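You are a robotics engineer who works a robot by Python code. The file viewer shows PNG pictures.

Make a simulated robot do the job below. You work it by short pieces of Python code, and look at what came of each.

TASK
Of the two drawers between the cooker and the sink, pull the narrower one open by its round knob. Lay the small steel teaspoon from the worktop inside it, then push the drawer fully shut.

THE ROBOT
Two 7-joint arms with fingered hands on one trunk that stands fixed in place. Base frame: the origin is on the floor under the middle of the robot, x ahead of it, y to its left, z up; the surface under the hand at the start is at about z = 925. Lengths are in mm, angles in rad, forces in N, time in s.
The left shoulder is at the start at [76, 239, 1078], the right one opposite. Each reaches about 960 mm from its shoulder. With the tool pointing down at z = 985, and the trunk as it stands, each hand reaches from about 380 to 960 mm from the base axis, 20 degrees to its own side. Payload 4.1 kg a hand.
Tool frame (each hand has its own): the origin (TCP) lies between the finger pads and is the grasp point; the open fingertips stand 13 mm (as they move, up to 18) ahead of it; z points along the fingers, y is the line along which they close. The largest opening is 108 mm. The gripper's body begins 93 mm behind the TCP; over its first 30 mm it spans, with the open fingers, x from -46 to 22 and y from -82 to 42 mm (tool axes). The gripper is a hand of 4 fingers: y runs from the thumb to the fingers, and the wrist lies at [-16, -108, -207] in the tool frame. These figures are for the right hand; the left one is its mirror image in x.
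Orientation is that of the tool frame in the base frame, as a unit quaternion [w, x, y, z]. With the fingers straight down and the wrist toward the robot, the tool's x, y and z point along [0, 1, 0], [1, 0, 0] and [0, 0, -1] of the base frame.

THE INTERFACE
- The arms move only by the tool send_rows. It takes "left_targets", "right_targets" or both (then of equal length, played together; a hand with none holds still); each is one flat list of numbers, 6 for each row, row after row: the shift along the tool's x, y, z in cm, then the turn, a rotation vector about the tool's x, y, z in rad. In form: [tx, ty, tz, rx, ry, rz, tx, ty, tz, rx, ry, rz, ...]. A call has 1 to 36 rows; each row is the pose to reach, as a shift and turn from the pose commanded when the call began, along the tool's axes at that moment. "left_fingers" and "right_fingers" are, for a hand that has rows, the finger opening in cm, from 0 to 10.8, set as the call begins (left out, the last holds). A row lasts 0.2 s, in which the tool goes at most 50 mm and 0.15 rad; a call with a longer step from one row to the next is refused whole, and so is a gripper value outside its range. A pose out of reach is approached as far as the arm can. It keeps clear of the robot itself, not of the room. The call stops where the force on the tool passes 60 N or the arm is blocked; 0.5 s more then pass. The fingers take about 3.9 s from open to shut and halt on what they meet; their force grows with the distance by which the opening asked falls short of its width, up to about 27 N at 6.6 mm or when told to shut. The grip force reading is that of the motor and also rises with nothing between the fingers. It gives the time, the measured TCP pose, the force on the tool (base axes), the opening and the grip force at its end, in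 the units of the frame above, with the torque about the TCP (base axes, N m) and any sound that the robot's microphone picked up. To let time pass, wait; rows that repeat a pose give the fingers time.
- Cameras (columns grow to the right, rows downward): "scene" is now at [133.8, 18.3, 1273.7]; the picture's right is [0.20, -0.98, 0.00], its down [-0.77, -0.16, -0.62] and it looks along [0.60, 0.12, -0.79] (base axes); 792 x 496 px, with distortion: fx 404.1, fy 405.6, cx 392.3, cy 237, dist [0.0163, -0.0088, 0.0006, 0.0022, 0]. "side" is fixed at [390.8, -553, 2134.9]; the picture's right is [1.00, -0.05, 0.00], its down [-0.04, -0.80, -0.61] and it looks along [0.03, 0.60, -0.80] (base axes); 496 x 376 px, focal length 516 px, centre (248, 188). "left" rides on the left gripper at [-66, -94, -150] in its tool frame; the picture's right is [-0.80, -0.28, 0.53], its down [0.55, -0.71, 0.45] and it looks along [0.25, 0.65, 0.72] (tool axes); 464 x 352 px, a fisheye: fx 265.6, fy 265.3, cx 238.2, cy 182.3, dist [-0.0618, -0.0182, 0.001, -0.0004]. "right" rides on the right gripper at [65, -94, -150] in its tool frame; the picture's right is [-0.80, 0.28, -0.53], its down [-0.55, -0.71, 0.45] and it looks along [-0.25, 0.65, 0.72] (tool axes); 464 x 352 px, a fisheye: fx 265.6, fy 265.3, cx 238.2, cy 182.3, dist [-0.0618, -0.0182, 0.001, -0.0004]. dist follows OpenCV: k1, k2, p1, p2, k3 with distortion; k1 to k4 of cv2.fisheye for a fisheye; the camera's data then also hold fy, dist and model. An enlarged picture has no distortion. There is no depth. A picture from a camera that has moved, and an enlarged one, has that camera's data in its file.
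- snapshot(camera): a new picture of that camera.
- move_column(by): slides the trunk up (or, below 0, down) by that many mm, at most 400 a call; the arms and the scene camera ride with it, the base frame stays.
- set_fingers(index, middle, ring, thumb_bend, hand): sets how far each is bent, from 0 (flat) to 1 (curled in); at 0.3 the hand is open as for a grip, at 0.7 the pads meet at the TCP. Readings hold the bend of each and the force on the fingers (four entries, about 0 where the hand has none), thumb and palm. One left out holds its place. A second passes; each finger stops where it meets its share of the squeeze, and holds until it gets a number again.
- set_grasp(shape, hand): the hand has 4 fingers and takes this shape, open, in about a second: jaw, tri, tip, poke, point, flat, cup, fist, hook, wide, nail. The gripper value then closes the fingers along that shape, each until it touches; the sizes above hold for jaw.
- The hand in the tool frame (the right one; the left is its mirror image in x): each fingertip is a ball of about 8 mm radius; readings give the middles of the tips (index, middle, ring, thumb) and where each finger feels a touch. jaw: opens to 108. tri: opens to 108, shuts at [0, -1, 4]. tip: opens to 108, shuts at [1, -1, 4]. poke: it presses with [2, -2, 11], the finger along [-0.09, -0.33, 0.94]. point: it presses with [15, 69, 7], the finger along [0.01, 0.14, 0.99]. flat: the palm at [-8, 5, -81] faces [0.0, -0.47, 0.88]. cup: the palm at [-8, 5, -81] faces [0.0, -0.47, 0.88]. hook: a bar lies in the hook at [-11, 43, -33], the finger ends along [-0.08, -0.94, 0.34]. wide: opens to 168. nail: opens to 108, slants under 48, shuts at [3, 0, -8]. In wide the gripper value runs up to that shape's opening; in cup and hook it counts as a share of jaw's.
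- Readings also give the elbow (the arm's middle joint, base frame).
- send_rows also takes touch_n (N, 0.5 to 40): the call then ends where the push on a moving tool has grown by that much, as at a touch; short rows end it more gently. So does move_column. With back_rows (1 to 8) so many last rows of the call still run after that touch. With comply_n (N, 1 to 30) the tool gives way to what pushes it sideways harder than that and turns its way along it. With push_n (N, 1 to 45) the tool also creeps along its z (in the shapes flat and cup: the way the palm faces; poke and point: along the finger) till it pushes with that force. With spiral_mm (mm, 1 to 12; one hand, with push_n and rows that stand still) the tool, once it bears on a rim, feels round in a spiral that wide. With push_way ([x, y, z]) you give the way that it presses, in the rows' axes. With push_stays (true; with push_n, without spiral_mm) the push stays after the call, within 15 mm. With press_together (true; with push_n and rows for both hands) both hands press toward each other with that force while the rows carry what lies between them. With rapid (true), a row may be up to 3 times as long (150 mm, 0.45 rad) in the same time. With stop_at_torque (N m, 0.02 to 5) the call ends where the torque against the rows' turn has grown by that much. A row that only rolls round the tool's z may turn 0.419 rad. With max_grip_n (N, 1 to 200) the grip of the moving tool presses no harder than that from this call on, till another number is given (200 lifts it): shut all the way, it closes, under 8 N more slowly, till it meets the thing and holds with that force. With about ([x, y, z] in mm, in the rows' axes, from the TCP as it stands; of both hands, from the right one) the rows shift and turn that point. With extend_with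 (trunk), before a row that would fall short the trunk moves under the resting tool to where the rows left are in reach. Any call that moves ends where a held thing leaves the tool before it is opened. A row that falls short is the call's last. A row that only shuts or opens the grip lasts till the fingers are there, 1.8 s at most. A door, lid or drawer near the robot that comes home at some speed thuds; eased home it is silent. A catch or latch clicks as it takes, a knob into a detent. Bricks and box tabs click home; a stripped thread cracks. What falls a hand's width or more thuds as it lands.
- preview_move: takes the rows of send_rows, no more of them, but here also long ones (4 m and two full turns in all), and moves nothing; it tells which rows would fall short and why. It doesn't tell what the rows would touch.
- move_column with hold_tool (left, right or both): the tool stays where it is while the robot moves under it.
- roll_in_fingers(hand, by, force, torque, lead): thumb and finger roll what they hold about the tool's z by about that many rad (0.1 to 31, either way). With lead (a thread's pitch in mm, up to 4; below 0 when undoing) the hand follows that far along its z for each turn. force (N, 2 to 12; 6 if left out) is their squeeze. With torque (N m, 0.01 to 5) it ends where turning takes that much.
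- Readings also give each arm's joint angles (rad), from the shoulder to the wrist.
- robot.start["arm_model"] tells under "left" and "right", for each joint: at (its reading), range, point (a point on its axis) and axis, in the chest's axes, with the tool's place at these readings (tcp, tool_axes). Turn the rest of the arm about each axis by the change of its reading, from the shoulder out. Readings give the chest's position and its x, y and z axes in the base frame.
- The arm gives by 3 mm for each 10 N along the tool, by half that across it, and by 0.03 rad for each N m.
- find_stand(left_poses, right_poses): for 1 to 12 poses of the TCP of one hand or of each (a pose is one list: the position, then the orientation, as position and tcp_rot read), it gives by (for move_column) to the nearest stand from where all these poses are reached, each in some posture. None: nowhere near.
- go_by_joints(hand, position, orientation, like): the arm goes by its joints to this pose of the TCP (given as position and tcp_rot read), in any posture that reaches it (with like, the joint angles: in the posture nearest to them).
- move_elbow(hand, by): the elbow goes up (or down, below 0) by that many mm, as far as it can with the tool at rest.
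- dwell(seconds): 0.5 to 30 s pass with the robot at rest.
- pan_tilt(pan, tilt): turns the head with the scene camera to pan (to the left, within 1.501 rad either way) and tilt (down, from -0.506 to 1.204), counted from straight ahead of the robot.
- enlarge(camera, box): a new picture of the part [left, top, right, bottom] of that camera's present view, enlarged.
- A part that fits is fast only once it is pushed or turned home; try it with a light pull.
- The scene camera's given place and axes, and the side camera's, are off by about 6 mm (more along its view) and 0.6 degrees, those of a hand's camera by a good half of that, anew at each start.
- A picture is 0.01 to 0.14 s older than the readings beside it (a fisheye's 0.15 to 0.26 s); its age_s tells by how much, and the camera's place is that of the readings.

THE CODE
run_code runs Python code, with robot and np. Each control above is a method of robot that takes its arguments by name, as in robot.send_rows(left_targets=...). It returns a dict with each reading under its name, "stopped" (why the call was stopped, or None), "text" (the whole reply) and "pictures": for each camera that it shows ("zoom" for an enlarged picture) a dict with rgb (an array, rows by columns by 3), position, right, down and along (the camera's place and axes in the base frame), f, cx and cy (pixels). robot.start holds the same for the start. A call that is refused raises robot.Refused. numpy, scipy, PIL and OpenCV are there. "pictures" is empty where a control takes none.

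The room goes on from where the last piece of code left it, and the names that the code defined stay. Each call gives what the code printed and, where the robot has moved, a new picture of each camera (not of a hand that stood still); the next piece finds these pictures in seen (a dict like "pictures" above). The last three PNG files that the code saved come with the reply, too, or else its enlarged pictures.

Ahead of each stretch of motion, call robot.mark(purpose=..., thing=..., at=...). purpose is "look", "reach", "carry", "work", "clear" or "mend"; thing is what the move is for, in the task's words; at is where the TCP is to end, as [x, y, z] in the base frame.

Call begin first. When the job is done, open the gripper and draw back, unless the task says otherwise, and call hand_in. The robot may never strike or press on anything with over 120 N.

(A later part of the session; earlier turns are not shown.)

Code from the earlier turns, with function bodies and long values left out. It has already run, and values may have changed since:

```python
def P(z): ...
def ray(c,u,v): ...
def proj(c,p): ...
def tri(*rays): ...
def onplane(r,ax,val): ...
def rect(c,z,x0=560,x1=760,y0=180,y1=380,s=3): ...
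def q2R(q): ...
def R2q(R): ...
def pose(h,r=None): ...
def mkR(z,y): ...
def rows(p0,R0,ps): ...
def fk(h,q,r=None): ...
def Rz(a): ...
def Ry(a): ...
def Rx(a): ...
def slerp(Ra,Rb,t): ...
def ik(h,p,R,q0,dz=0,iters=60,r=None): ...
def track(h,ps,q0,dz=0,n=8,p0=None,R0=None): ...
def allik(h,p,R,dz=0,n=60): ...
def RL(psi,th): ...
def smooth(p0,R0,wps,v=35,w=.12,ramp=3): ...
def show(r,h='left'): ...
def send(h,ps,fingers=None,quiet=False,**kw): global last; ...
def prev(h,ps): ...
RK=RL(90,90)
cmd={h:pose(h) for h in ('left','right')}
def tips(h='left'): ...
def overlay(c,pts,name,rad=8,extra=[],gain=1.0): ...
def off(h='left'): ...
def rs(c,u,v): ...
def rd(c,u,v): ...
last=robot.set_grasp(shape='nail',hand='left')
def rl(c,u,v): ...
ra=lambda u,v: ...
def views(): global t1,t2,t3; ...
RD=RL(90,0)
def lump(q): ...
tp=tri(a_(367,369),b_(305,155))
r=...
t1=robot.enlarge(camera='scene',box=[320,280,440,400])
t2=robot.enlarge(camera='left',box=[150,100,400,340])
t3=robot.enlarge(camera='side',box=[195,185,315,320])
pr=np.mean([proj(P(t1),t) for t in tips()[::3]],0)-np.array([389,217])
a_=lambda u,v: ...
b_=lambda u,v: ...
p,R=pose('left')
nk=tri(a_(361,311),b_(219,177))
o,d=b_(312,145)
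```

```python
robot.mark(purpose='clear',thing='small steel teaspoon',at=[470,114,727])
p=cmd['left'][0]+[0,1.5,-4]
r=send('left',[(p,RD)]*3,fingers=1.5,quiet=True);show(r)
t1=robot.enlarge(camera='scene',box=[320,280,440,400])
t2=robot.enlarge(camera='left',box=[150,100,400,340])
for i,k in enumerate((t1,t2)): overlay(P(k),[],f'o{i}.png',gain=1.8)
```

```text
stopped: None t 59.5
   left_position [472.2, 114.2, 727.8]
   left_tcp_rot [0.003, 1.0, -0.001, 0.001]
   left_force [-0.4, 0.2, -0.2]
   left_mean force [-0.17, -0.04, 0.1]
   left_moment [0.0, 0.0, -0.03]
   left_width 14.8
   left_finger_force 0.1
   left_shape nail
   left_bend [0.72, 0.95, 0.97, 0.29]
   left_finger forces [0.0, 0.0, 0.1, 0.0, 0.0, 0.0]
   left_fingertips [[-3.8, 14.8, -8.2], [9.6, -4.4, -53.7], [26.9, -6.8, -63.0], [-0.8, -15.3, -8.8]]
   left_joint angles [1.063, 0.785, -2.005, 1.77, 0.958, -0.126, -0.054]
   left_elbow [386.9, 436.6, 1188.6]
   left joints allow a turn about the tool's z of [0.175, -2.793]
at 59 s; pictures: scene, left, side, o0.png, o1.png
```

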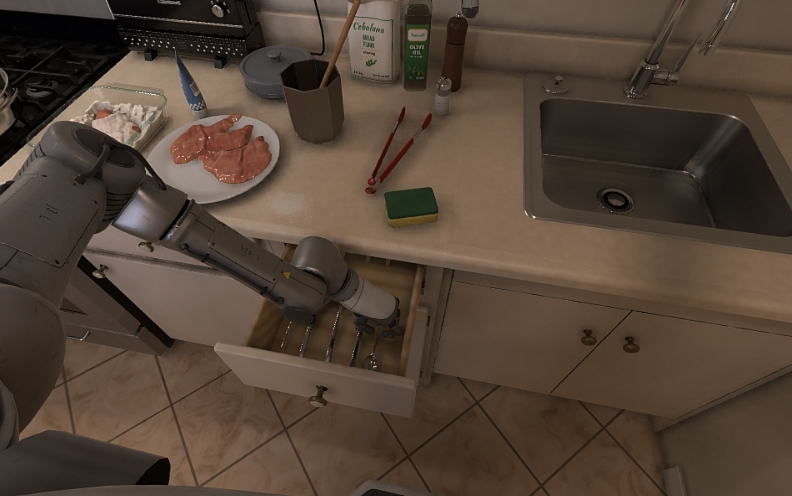

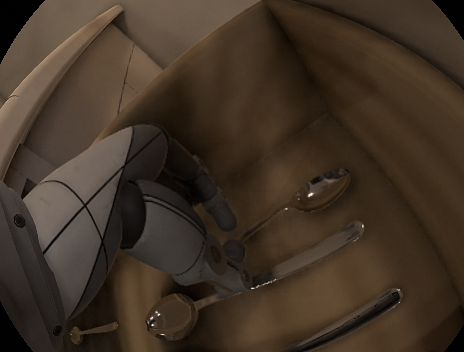

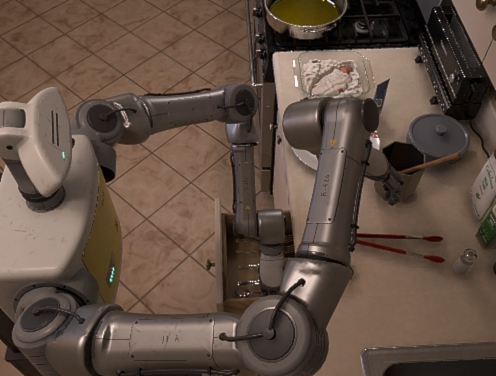

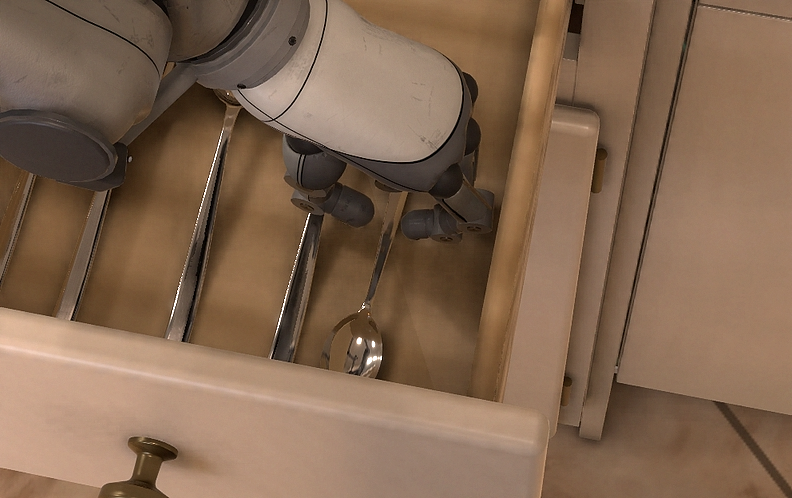

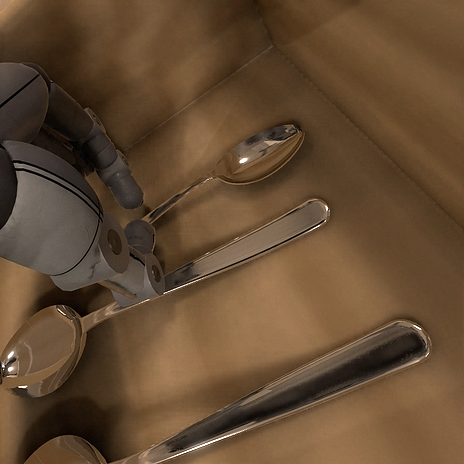

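```python
out=smooth(*cmd['left'],[([469,118,830],RD),([452,138,912],RL(90,3)),([350,195,930],RL(90,25)),([280,203,862],RL(90,58)),([278,186,783],RK)],v=32,w=.12,ramp=3)
prev('left',out+[([400,185,782],RK),([545,185,782],RK)])
for p,R in out: print(p.round(),round(np.degrees(np.arccos(-R[2,2]))))
```

```text
24 every row is in reach
left fingertips at the last pose, as now bent (base frame): [[536.0, 170.0, 779.0], [490.0, 189.0, 791.0], [481.0, 192.0, 809.0], [535.0, 200.0, 781.0]]
[470. 116. 733.] 0
[470. 116. 751.] 0
[470. 116. 780.] 0
[469. 117. 812.] 0
[468. 119. 844.] 0
[464. 124. 875.] 1
[457. 133. 904.] 2
[436. 150. 919.] 6
[409. 167. 924.] 11
[382. 182. 928.] 17
[354. 194. 930.] 24
[333. 197. 926.] 30
[314. 200. 914.] 37
[297. 202. 898.] 44
[285. 203. 880.] 51
[280. 203. 862.] 58
[279. 202. 846.] 65
[279. 199. 830.] 72
[278. 195. 813.] 78
[278. 191. 797.] 85
[278. 187. 787.] 88
[278. 186. 783.] 90
at 59 s; pictures: scene, side
```

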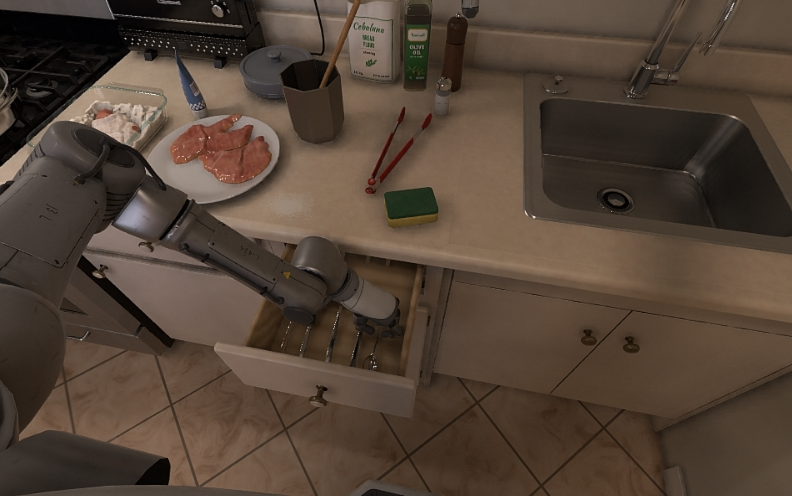

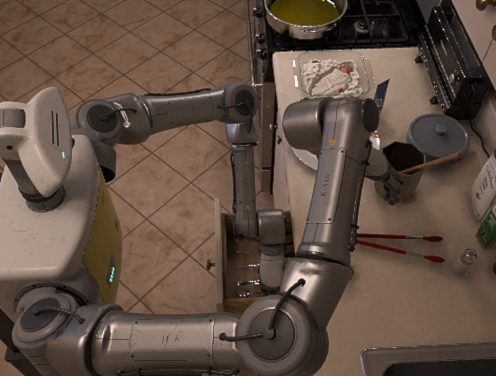

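```python
robot.mark(purpose='reach',thing='narrower drawer, at its knob',at=[278,186,783])
r=send('left',out,quiet=True);show(r)
t1=robot.enlarge(camera='scene',box=[230,235,450,445])
t2=robot.enlarge(camera='left',box=[185,180,315,310])
t3=robot.enlarge(camera='side',box=[175,185,315,320])
for i,k in enumerate((t1,t2,t3)): overlay(P(k),tips()[::3],f'o{i}.png',gain=1.8)
```

```text
stopped: None t 64.8
   left_position [277.5, 185.6, 780.9]
   left_tcp_rot [0.004, 0.707, 0.0, 0.707]
   left_force [0.2, -1.4, -0.5]
   left_moment [-0.02, -0.01, 0.01]
   left_width 14.9
   left_finger_force 0.1
   left_shape nail
   left_bend [0.71, 0.93, 0.95, 0.29]
   left_finger forces [0.0, 0.0, 0.0, 0.0, 0.0, 0.0]
   left_fingertips [[-1.9, 15.1, -8.4], [9.6, -3.9, -51.2], [26.5, -7.7, -60.0], [-1.0, -16.1, -9.2]]
   left_joint angles [0.099, 0.892, -1.641, 1.564, -2.025, -1.199, 1.005]
   left_elbow [103.3, 517.1, 1042.5]
   left joints allow a turn about the tool's z of [4.014, -1.92]
at 65 s; pictures: scene, left, side, o0.png, o1.png, o2.png
```

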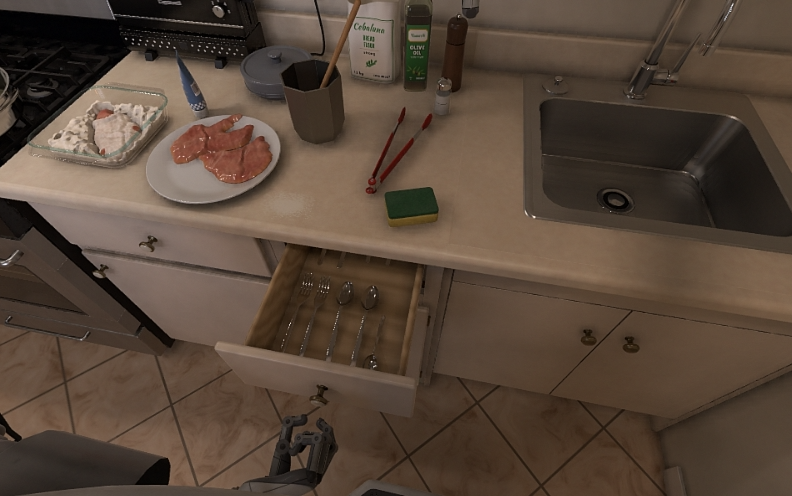

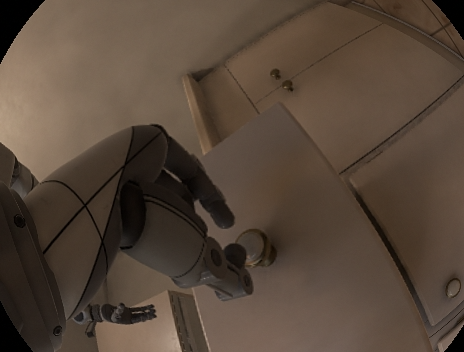

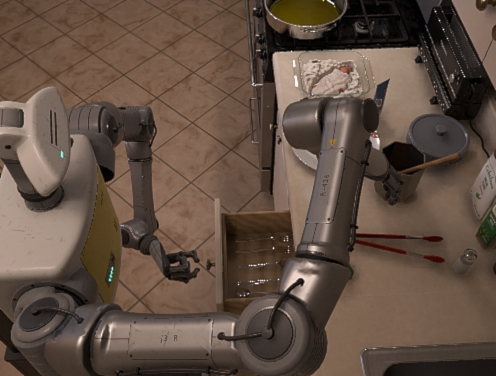

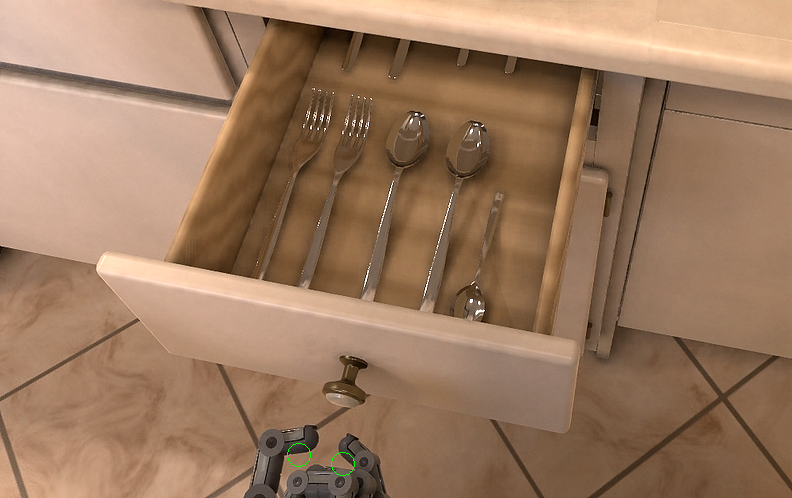

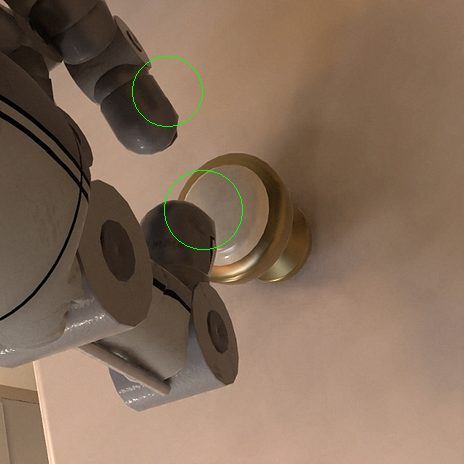

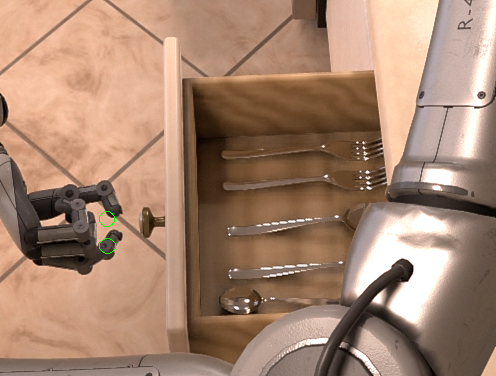

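```python
a_=lambda u,v: ray(P(t1),u-8,v+20); b_=lambda u,v: ray(P(t2),u+24,v-27)
print('index',tri(a_(348,444),b_(143,118)),tips()[0]);print('thumb',tri(a_(310,434),b_(180,236)),tips()[3])
print('knob face',tri(a_(342,399),b_(225,213)))
prev('left',[([x,185,782],RK) for x in (300,350,400,450,500,550)])
q=track('left',[([x,185,782],RK) for x in (400,550)],last['left_joint angles'])
```

```text
index (array([268.349, 171.692, 779.013]), [0.7, 0.7]) [269.015 170.537 779.085]
thumb (array([269.668, 200.383, 780.171]), [0.5, 0.5]) [268.391 201.746 779.809]
knob face (array([296.551, 186.144, 778.869]), [0.5, 0.5])
6 every row is in reach
left fingertips at the last pose, as now bent (base frame): [[541.0, 170.0, 780.0], [498.0, 189.0, 791.0], [489.0, 193.0, 809.0], [540.0, 201.0, 781.0]]
[400 185 782] [ 0.28  0.87 -1.58  1.49 -1.93 -1.07  1.14] 0.001 elbow [ 169.  508. 1051.] wrist [193. 293. 798.]
[550 185 782] [ 0.5   0.79 -1.54  1.26 -1.9  -0.95  1.37] 0.002 elbow [ 250.  475. 1060.] wrist [343. 293. 799.]
at 65 s; pictures: scene, side
```

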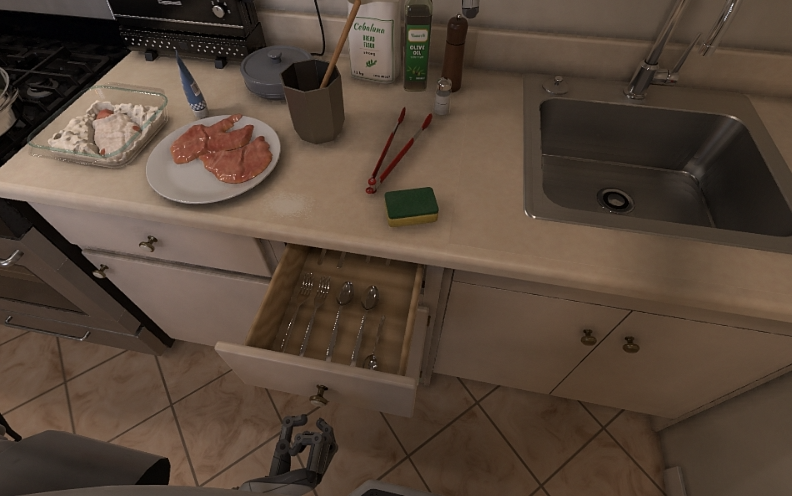

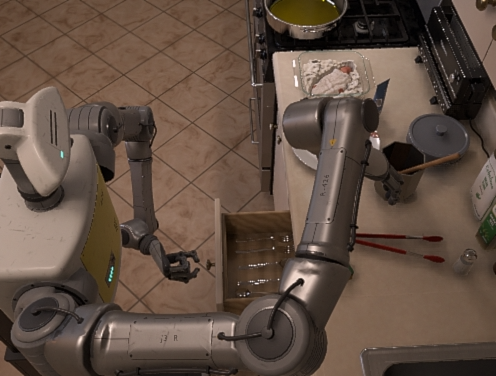

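```python
robot.mark(purpose='work',thing='narrower drawer, pushed fully shut',at=[544,185,782])
xs=[281,285,290,295,300,306,314,324,336]+list(np.arange(350,491,14))+[502,512,519,524]
ps=[([x,186-(x-278)/266,783.5],RK) for x in xs]
r=send('left',ps,fingers=0,max_grip_n=12,quiet=True);show(r)
if not r['stopped']:
    r=send('left',[([x,185,783.5],RK) for x in np.arange(528,553,3)],touch_n=8,quiet=True);print(r['text'])
t1=robot.enlarge(camera='scene',box=[300,245,400,325])
t2=robot.enlarge(camera='scene',box=[240,225,460,345])
```

```text
stopped: None t 70.1
   left_position [521.5, 185.2, 782.0]
   left_tcp_rot [0.002, 0.708, 0.001, 0.706]
   left_force [-3.6, 1.5, 0.3]
   left_moment [0.04, 0.02, 0.01]
   left_width 0.2
   left_finger_force 11.9
   left_shape nail
   left_bend [0.74, 1.0, 1.0, 0.27]
   left_finger forces [0.0, 0.0, 0.0, 0.0, 0.0, 0.1]
   left_fingertips [[-3.3, 5.4, -7.7], [9.1, -3.6, -63.2], [27.2, -4.8, -70.9], [-2.7, -5.1, -9.1]]
   left_joint angles [0.456, 0.82, -1.545, 1.333, -1.897, -0.965, 1.309]
   left_elbow [234.1, 487.6, 1061.1]
   left joints allow a turn about the tool's z of [4.189, -1.745]
time: 72.4
left_position: [546.3, 184.7, 782.7]
left_tcp_rot: [0.002, 0.709, 0.001, 0.705]
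left_force: [-8.0, 2.6, 0.6]
left_moment: [0.01, 0.03, -0.01]
left_width: 0.2
left_finger_force: 12.0
left_shape: nail
left_bend: [0.74, 1.0, 1.0, 0.27]
left_finger forces: [0.1, 0.0, 0.2, 0.0, 0.0, 0.0]
left_fingertips: [[-4.0, 4.9, -7.6], [9.1, -3.6, -63.2], [27.2, -4.8, -70.9], [-2.7, -5.1, -9.1]]
left_joint angles: [0.492, 0.801, -1.541, 1.283, -1.901, -0.946, 1.36]
left_elbow: [249.2, 478.8, 1059.4]
right_position: [623.5, 27.0, 1335.7]
right_tcp_rot: [0.0, 0.707, 0.707, -0.001]
right_force: [-0.4, -0.6, -0.7]
right_moment: [-0.02, -0.01, -0.01]
right_width: 108.0
right_finger_force: 0.0
right_shape: jaw
right_bend: [0.3, 0.3, 0.3, 0.3]
right_finger forces: [0.0, 0.0, 0.0, 0.0, 0.0, 0.0]
right_fingertips: [[8.6, 61.3, 3.7], [-10.1, 61.5, 3.7], [-27.6, 62.3, 0.5], [-7.5, -60.4, 1.8]]
right_joint angles: [1.834, 0.672, -1.077, 1.475, -1.857, 1.651, -1.984]
right_elbow: [441.2, -307.0, 1469.5]
left joints allow a turn about the tool's z of: [0.524, -1.571]
trunk travel left (down, up): [-813.0, 127.0]
chest position: [3.4, 1.1, 1305.8]
chest axes: [[1.0, 0.0001, -0.003], [-0.0001, 1.0, -0.0013], [0.003, 0.0013, 1.0]]
head pan, tilt: [0.197, 0.902]
heard: thud
at 72 s; pictures: scene, left, side, 160_zoom.png, 161_zoom.png
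```

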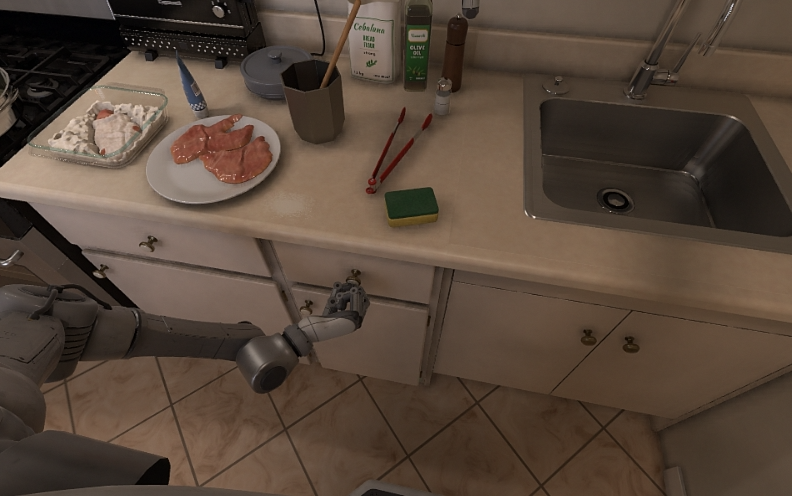

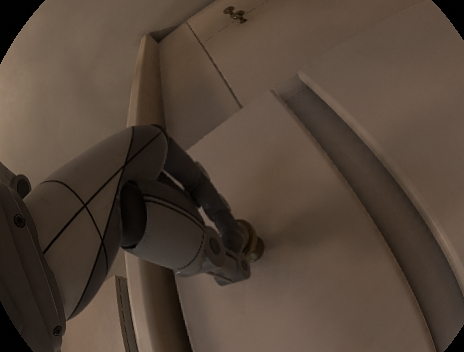

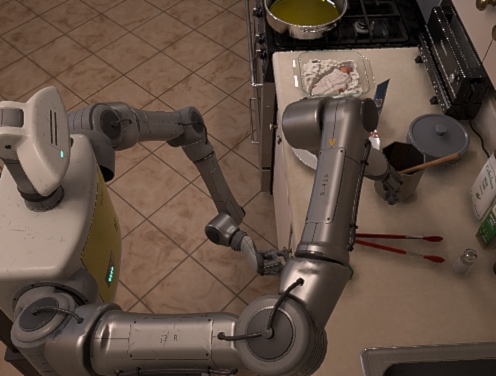

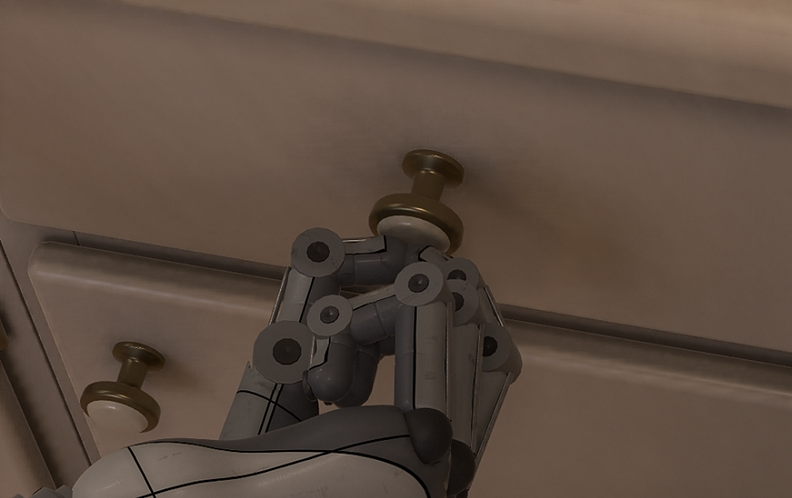

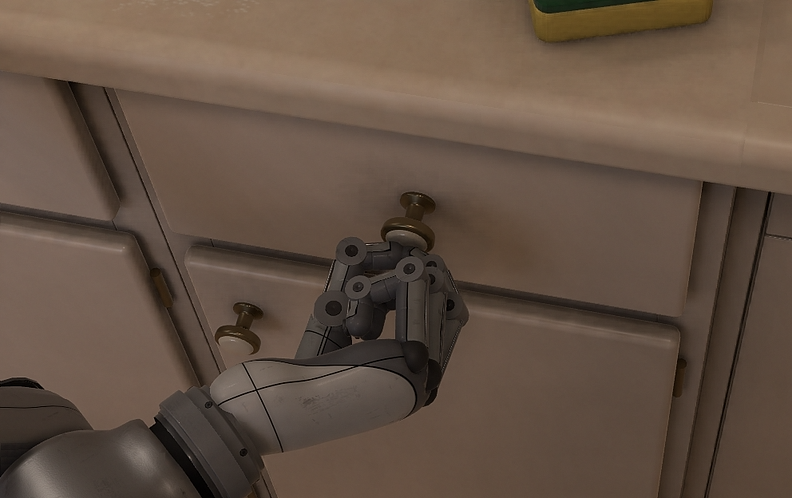

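```python
robot.mark(purpose='clear',thing='narrower drawer',at=[420,215,800])
r=send('left',smooth(*cmd['left'],[([500,187,785],RK),([420,215,800],RK)],v=22,ramp=2),fingers=8.0,max_grip_n=200,quiet=True);show(r)
t1=robot.enlarge(camera='scene',box=[300,245,400,325])
t2=robot.enlarge(camera='scene',box=[130,90,470,345])
```

```text
stopped: None t 74.4
   left_position [419.9, 215.6, 800.2]
   left_tcp_rot [0.002, 0.708, 0.001, 0.706]
   left_force [0.2, 0.1, 0.1]
   left_moment [0.02, 0.02, -0.02]
   left_width 78.8
   left_finger_force 0.1
   left_shape nail
   left_bend [0.4, 0.93, 0.95, 0.41]
   left_finger forces [0.0, 0.0, 0.0, 0.1, 0.0, 0.1]
   left_fingertips [[0.3, 48.0, 4.7], [10.0, -4.3, -51.2], [27.1, -8.3, -58.8], [5.6, -47.5, 4.3]]
   left_joint angles [0.321, 0.956, -1.587, 1.538, -1.925, -1.066, 1.183]
   left_elbow [178.8, 530.5, 1075.6]
   left joints allow a turn about the tool's z of [3.84, -1.92]
at 74 s; pictures: scene, left, side, 164_zoom.png, 165_zoom.png
```

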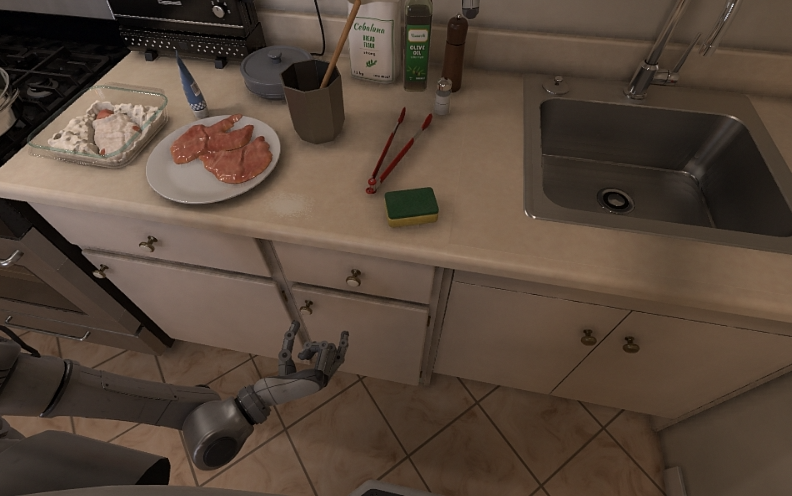

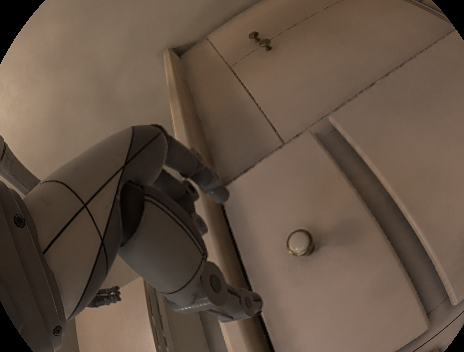

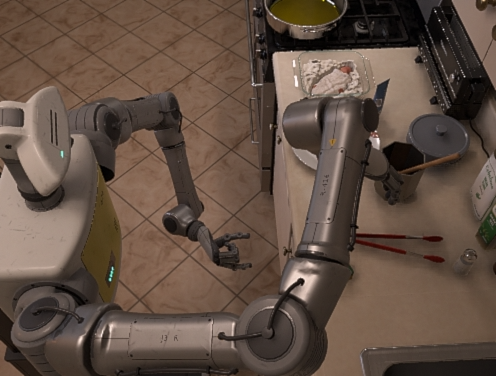

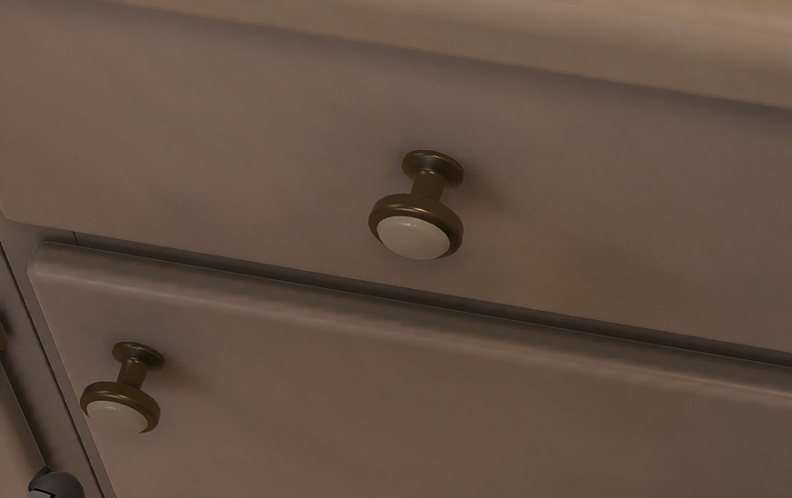

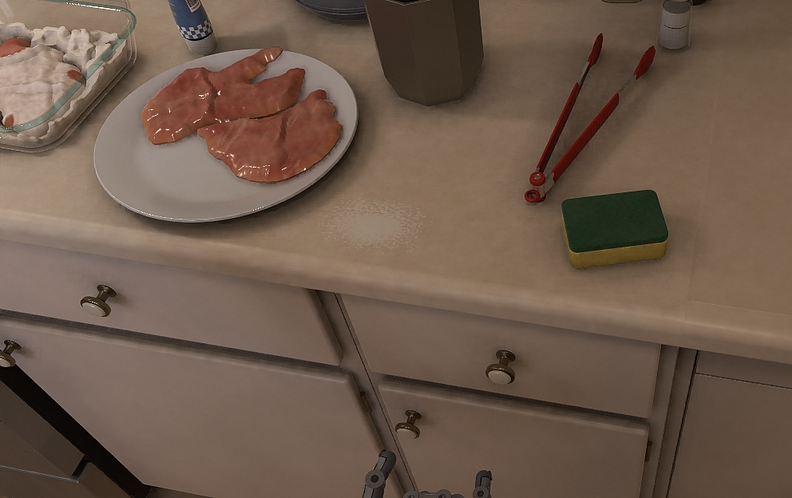

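Request:
hand_in()

```text
Handed in.
```

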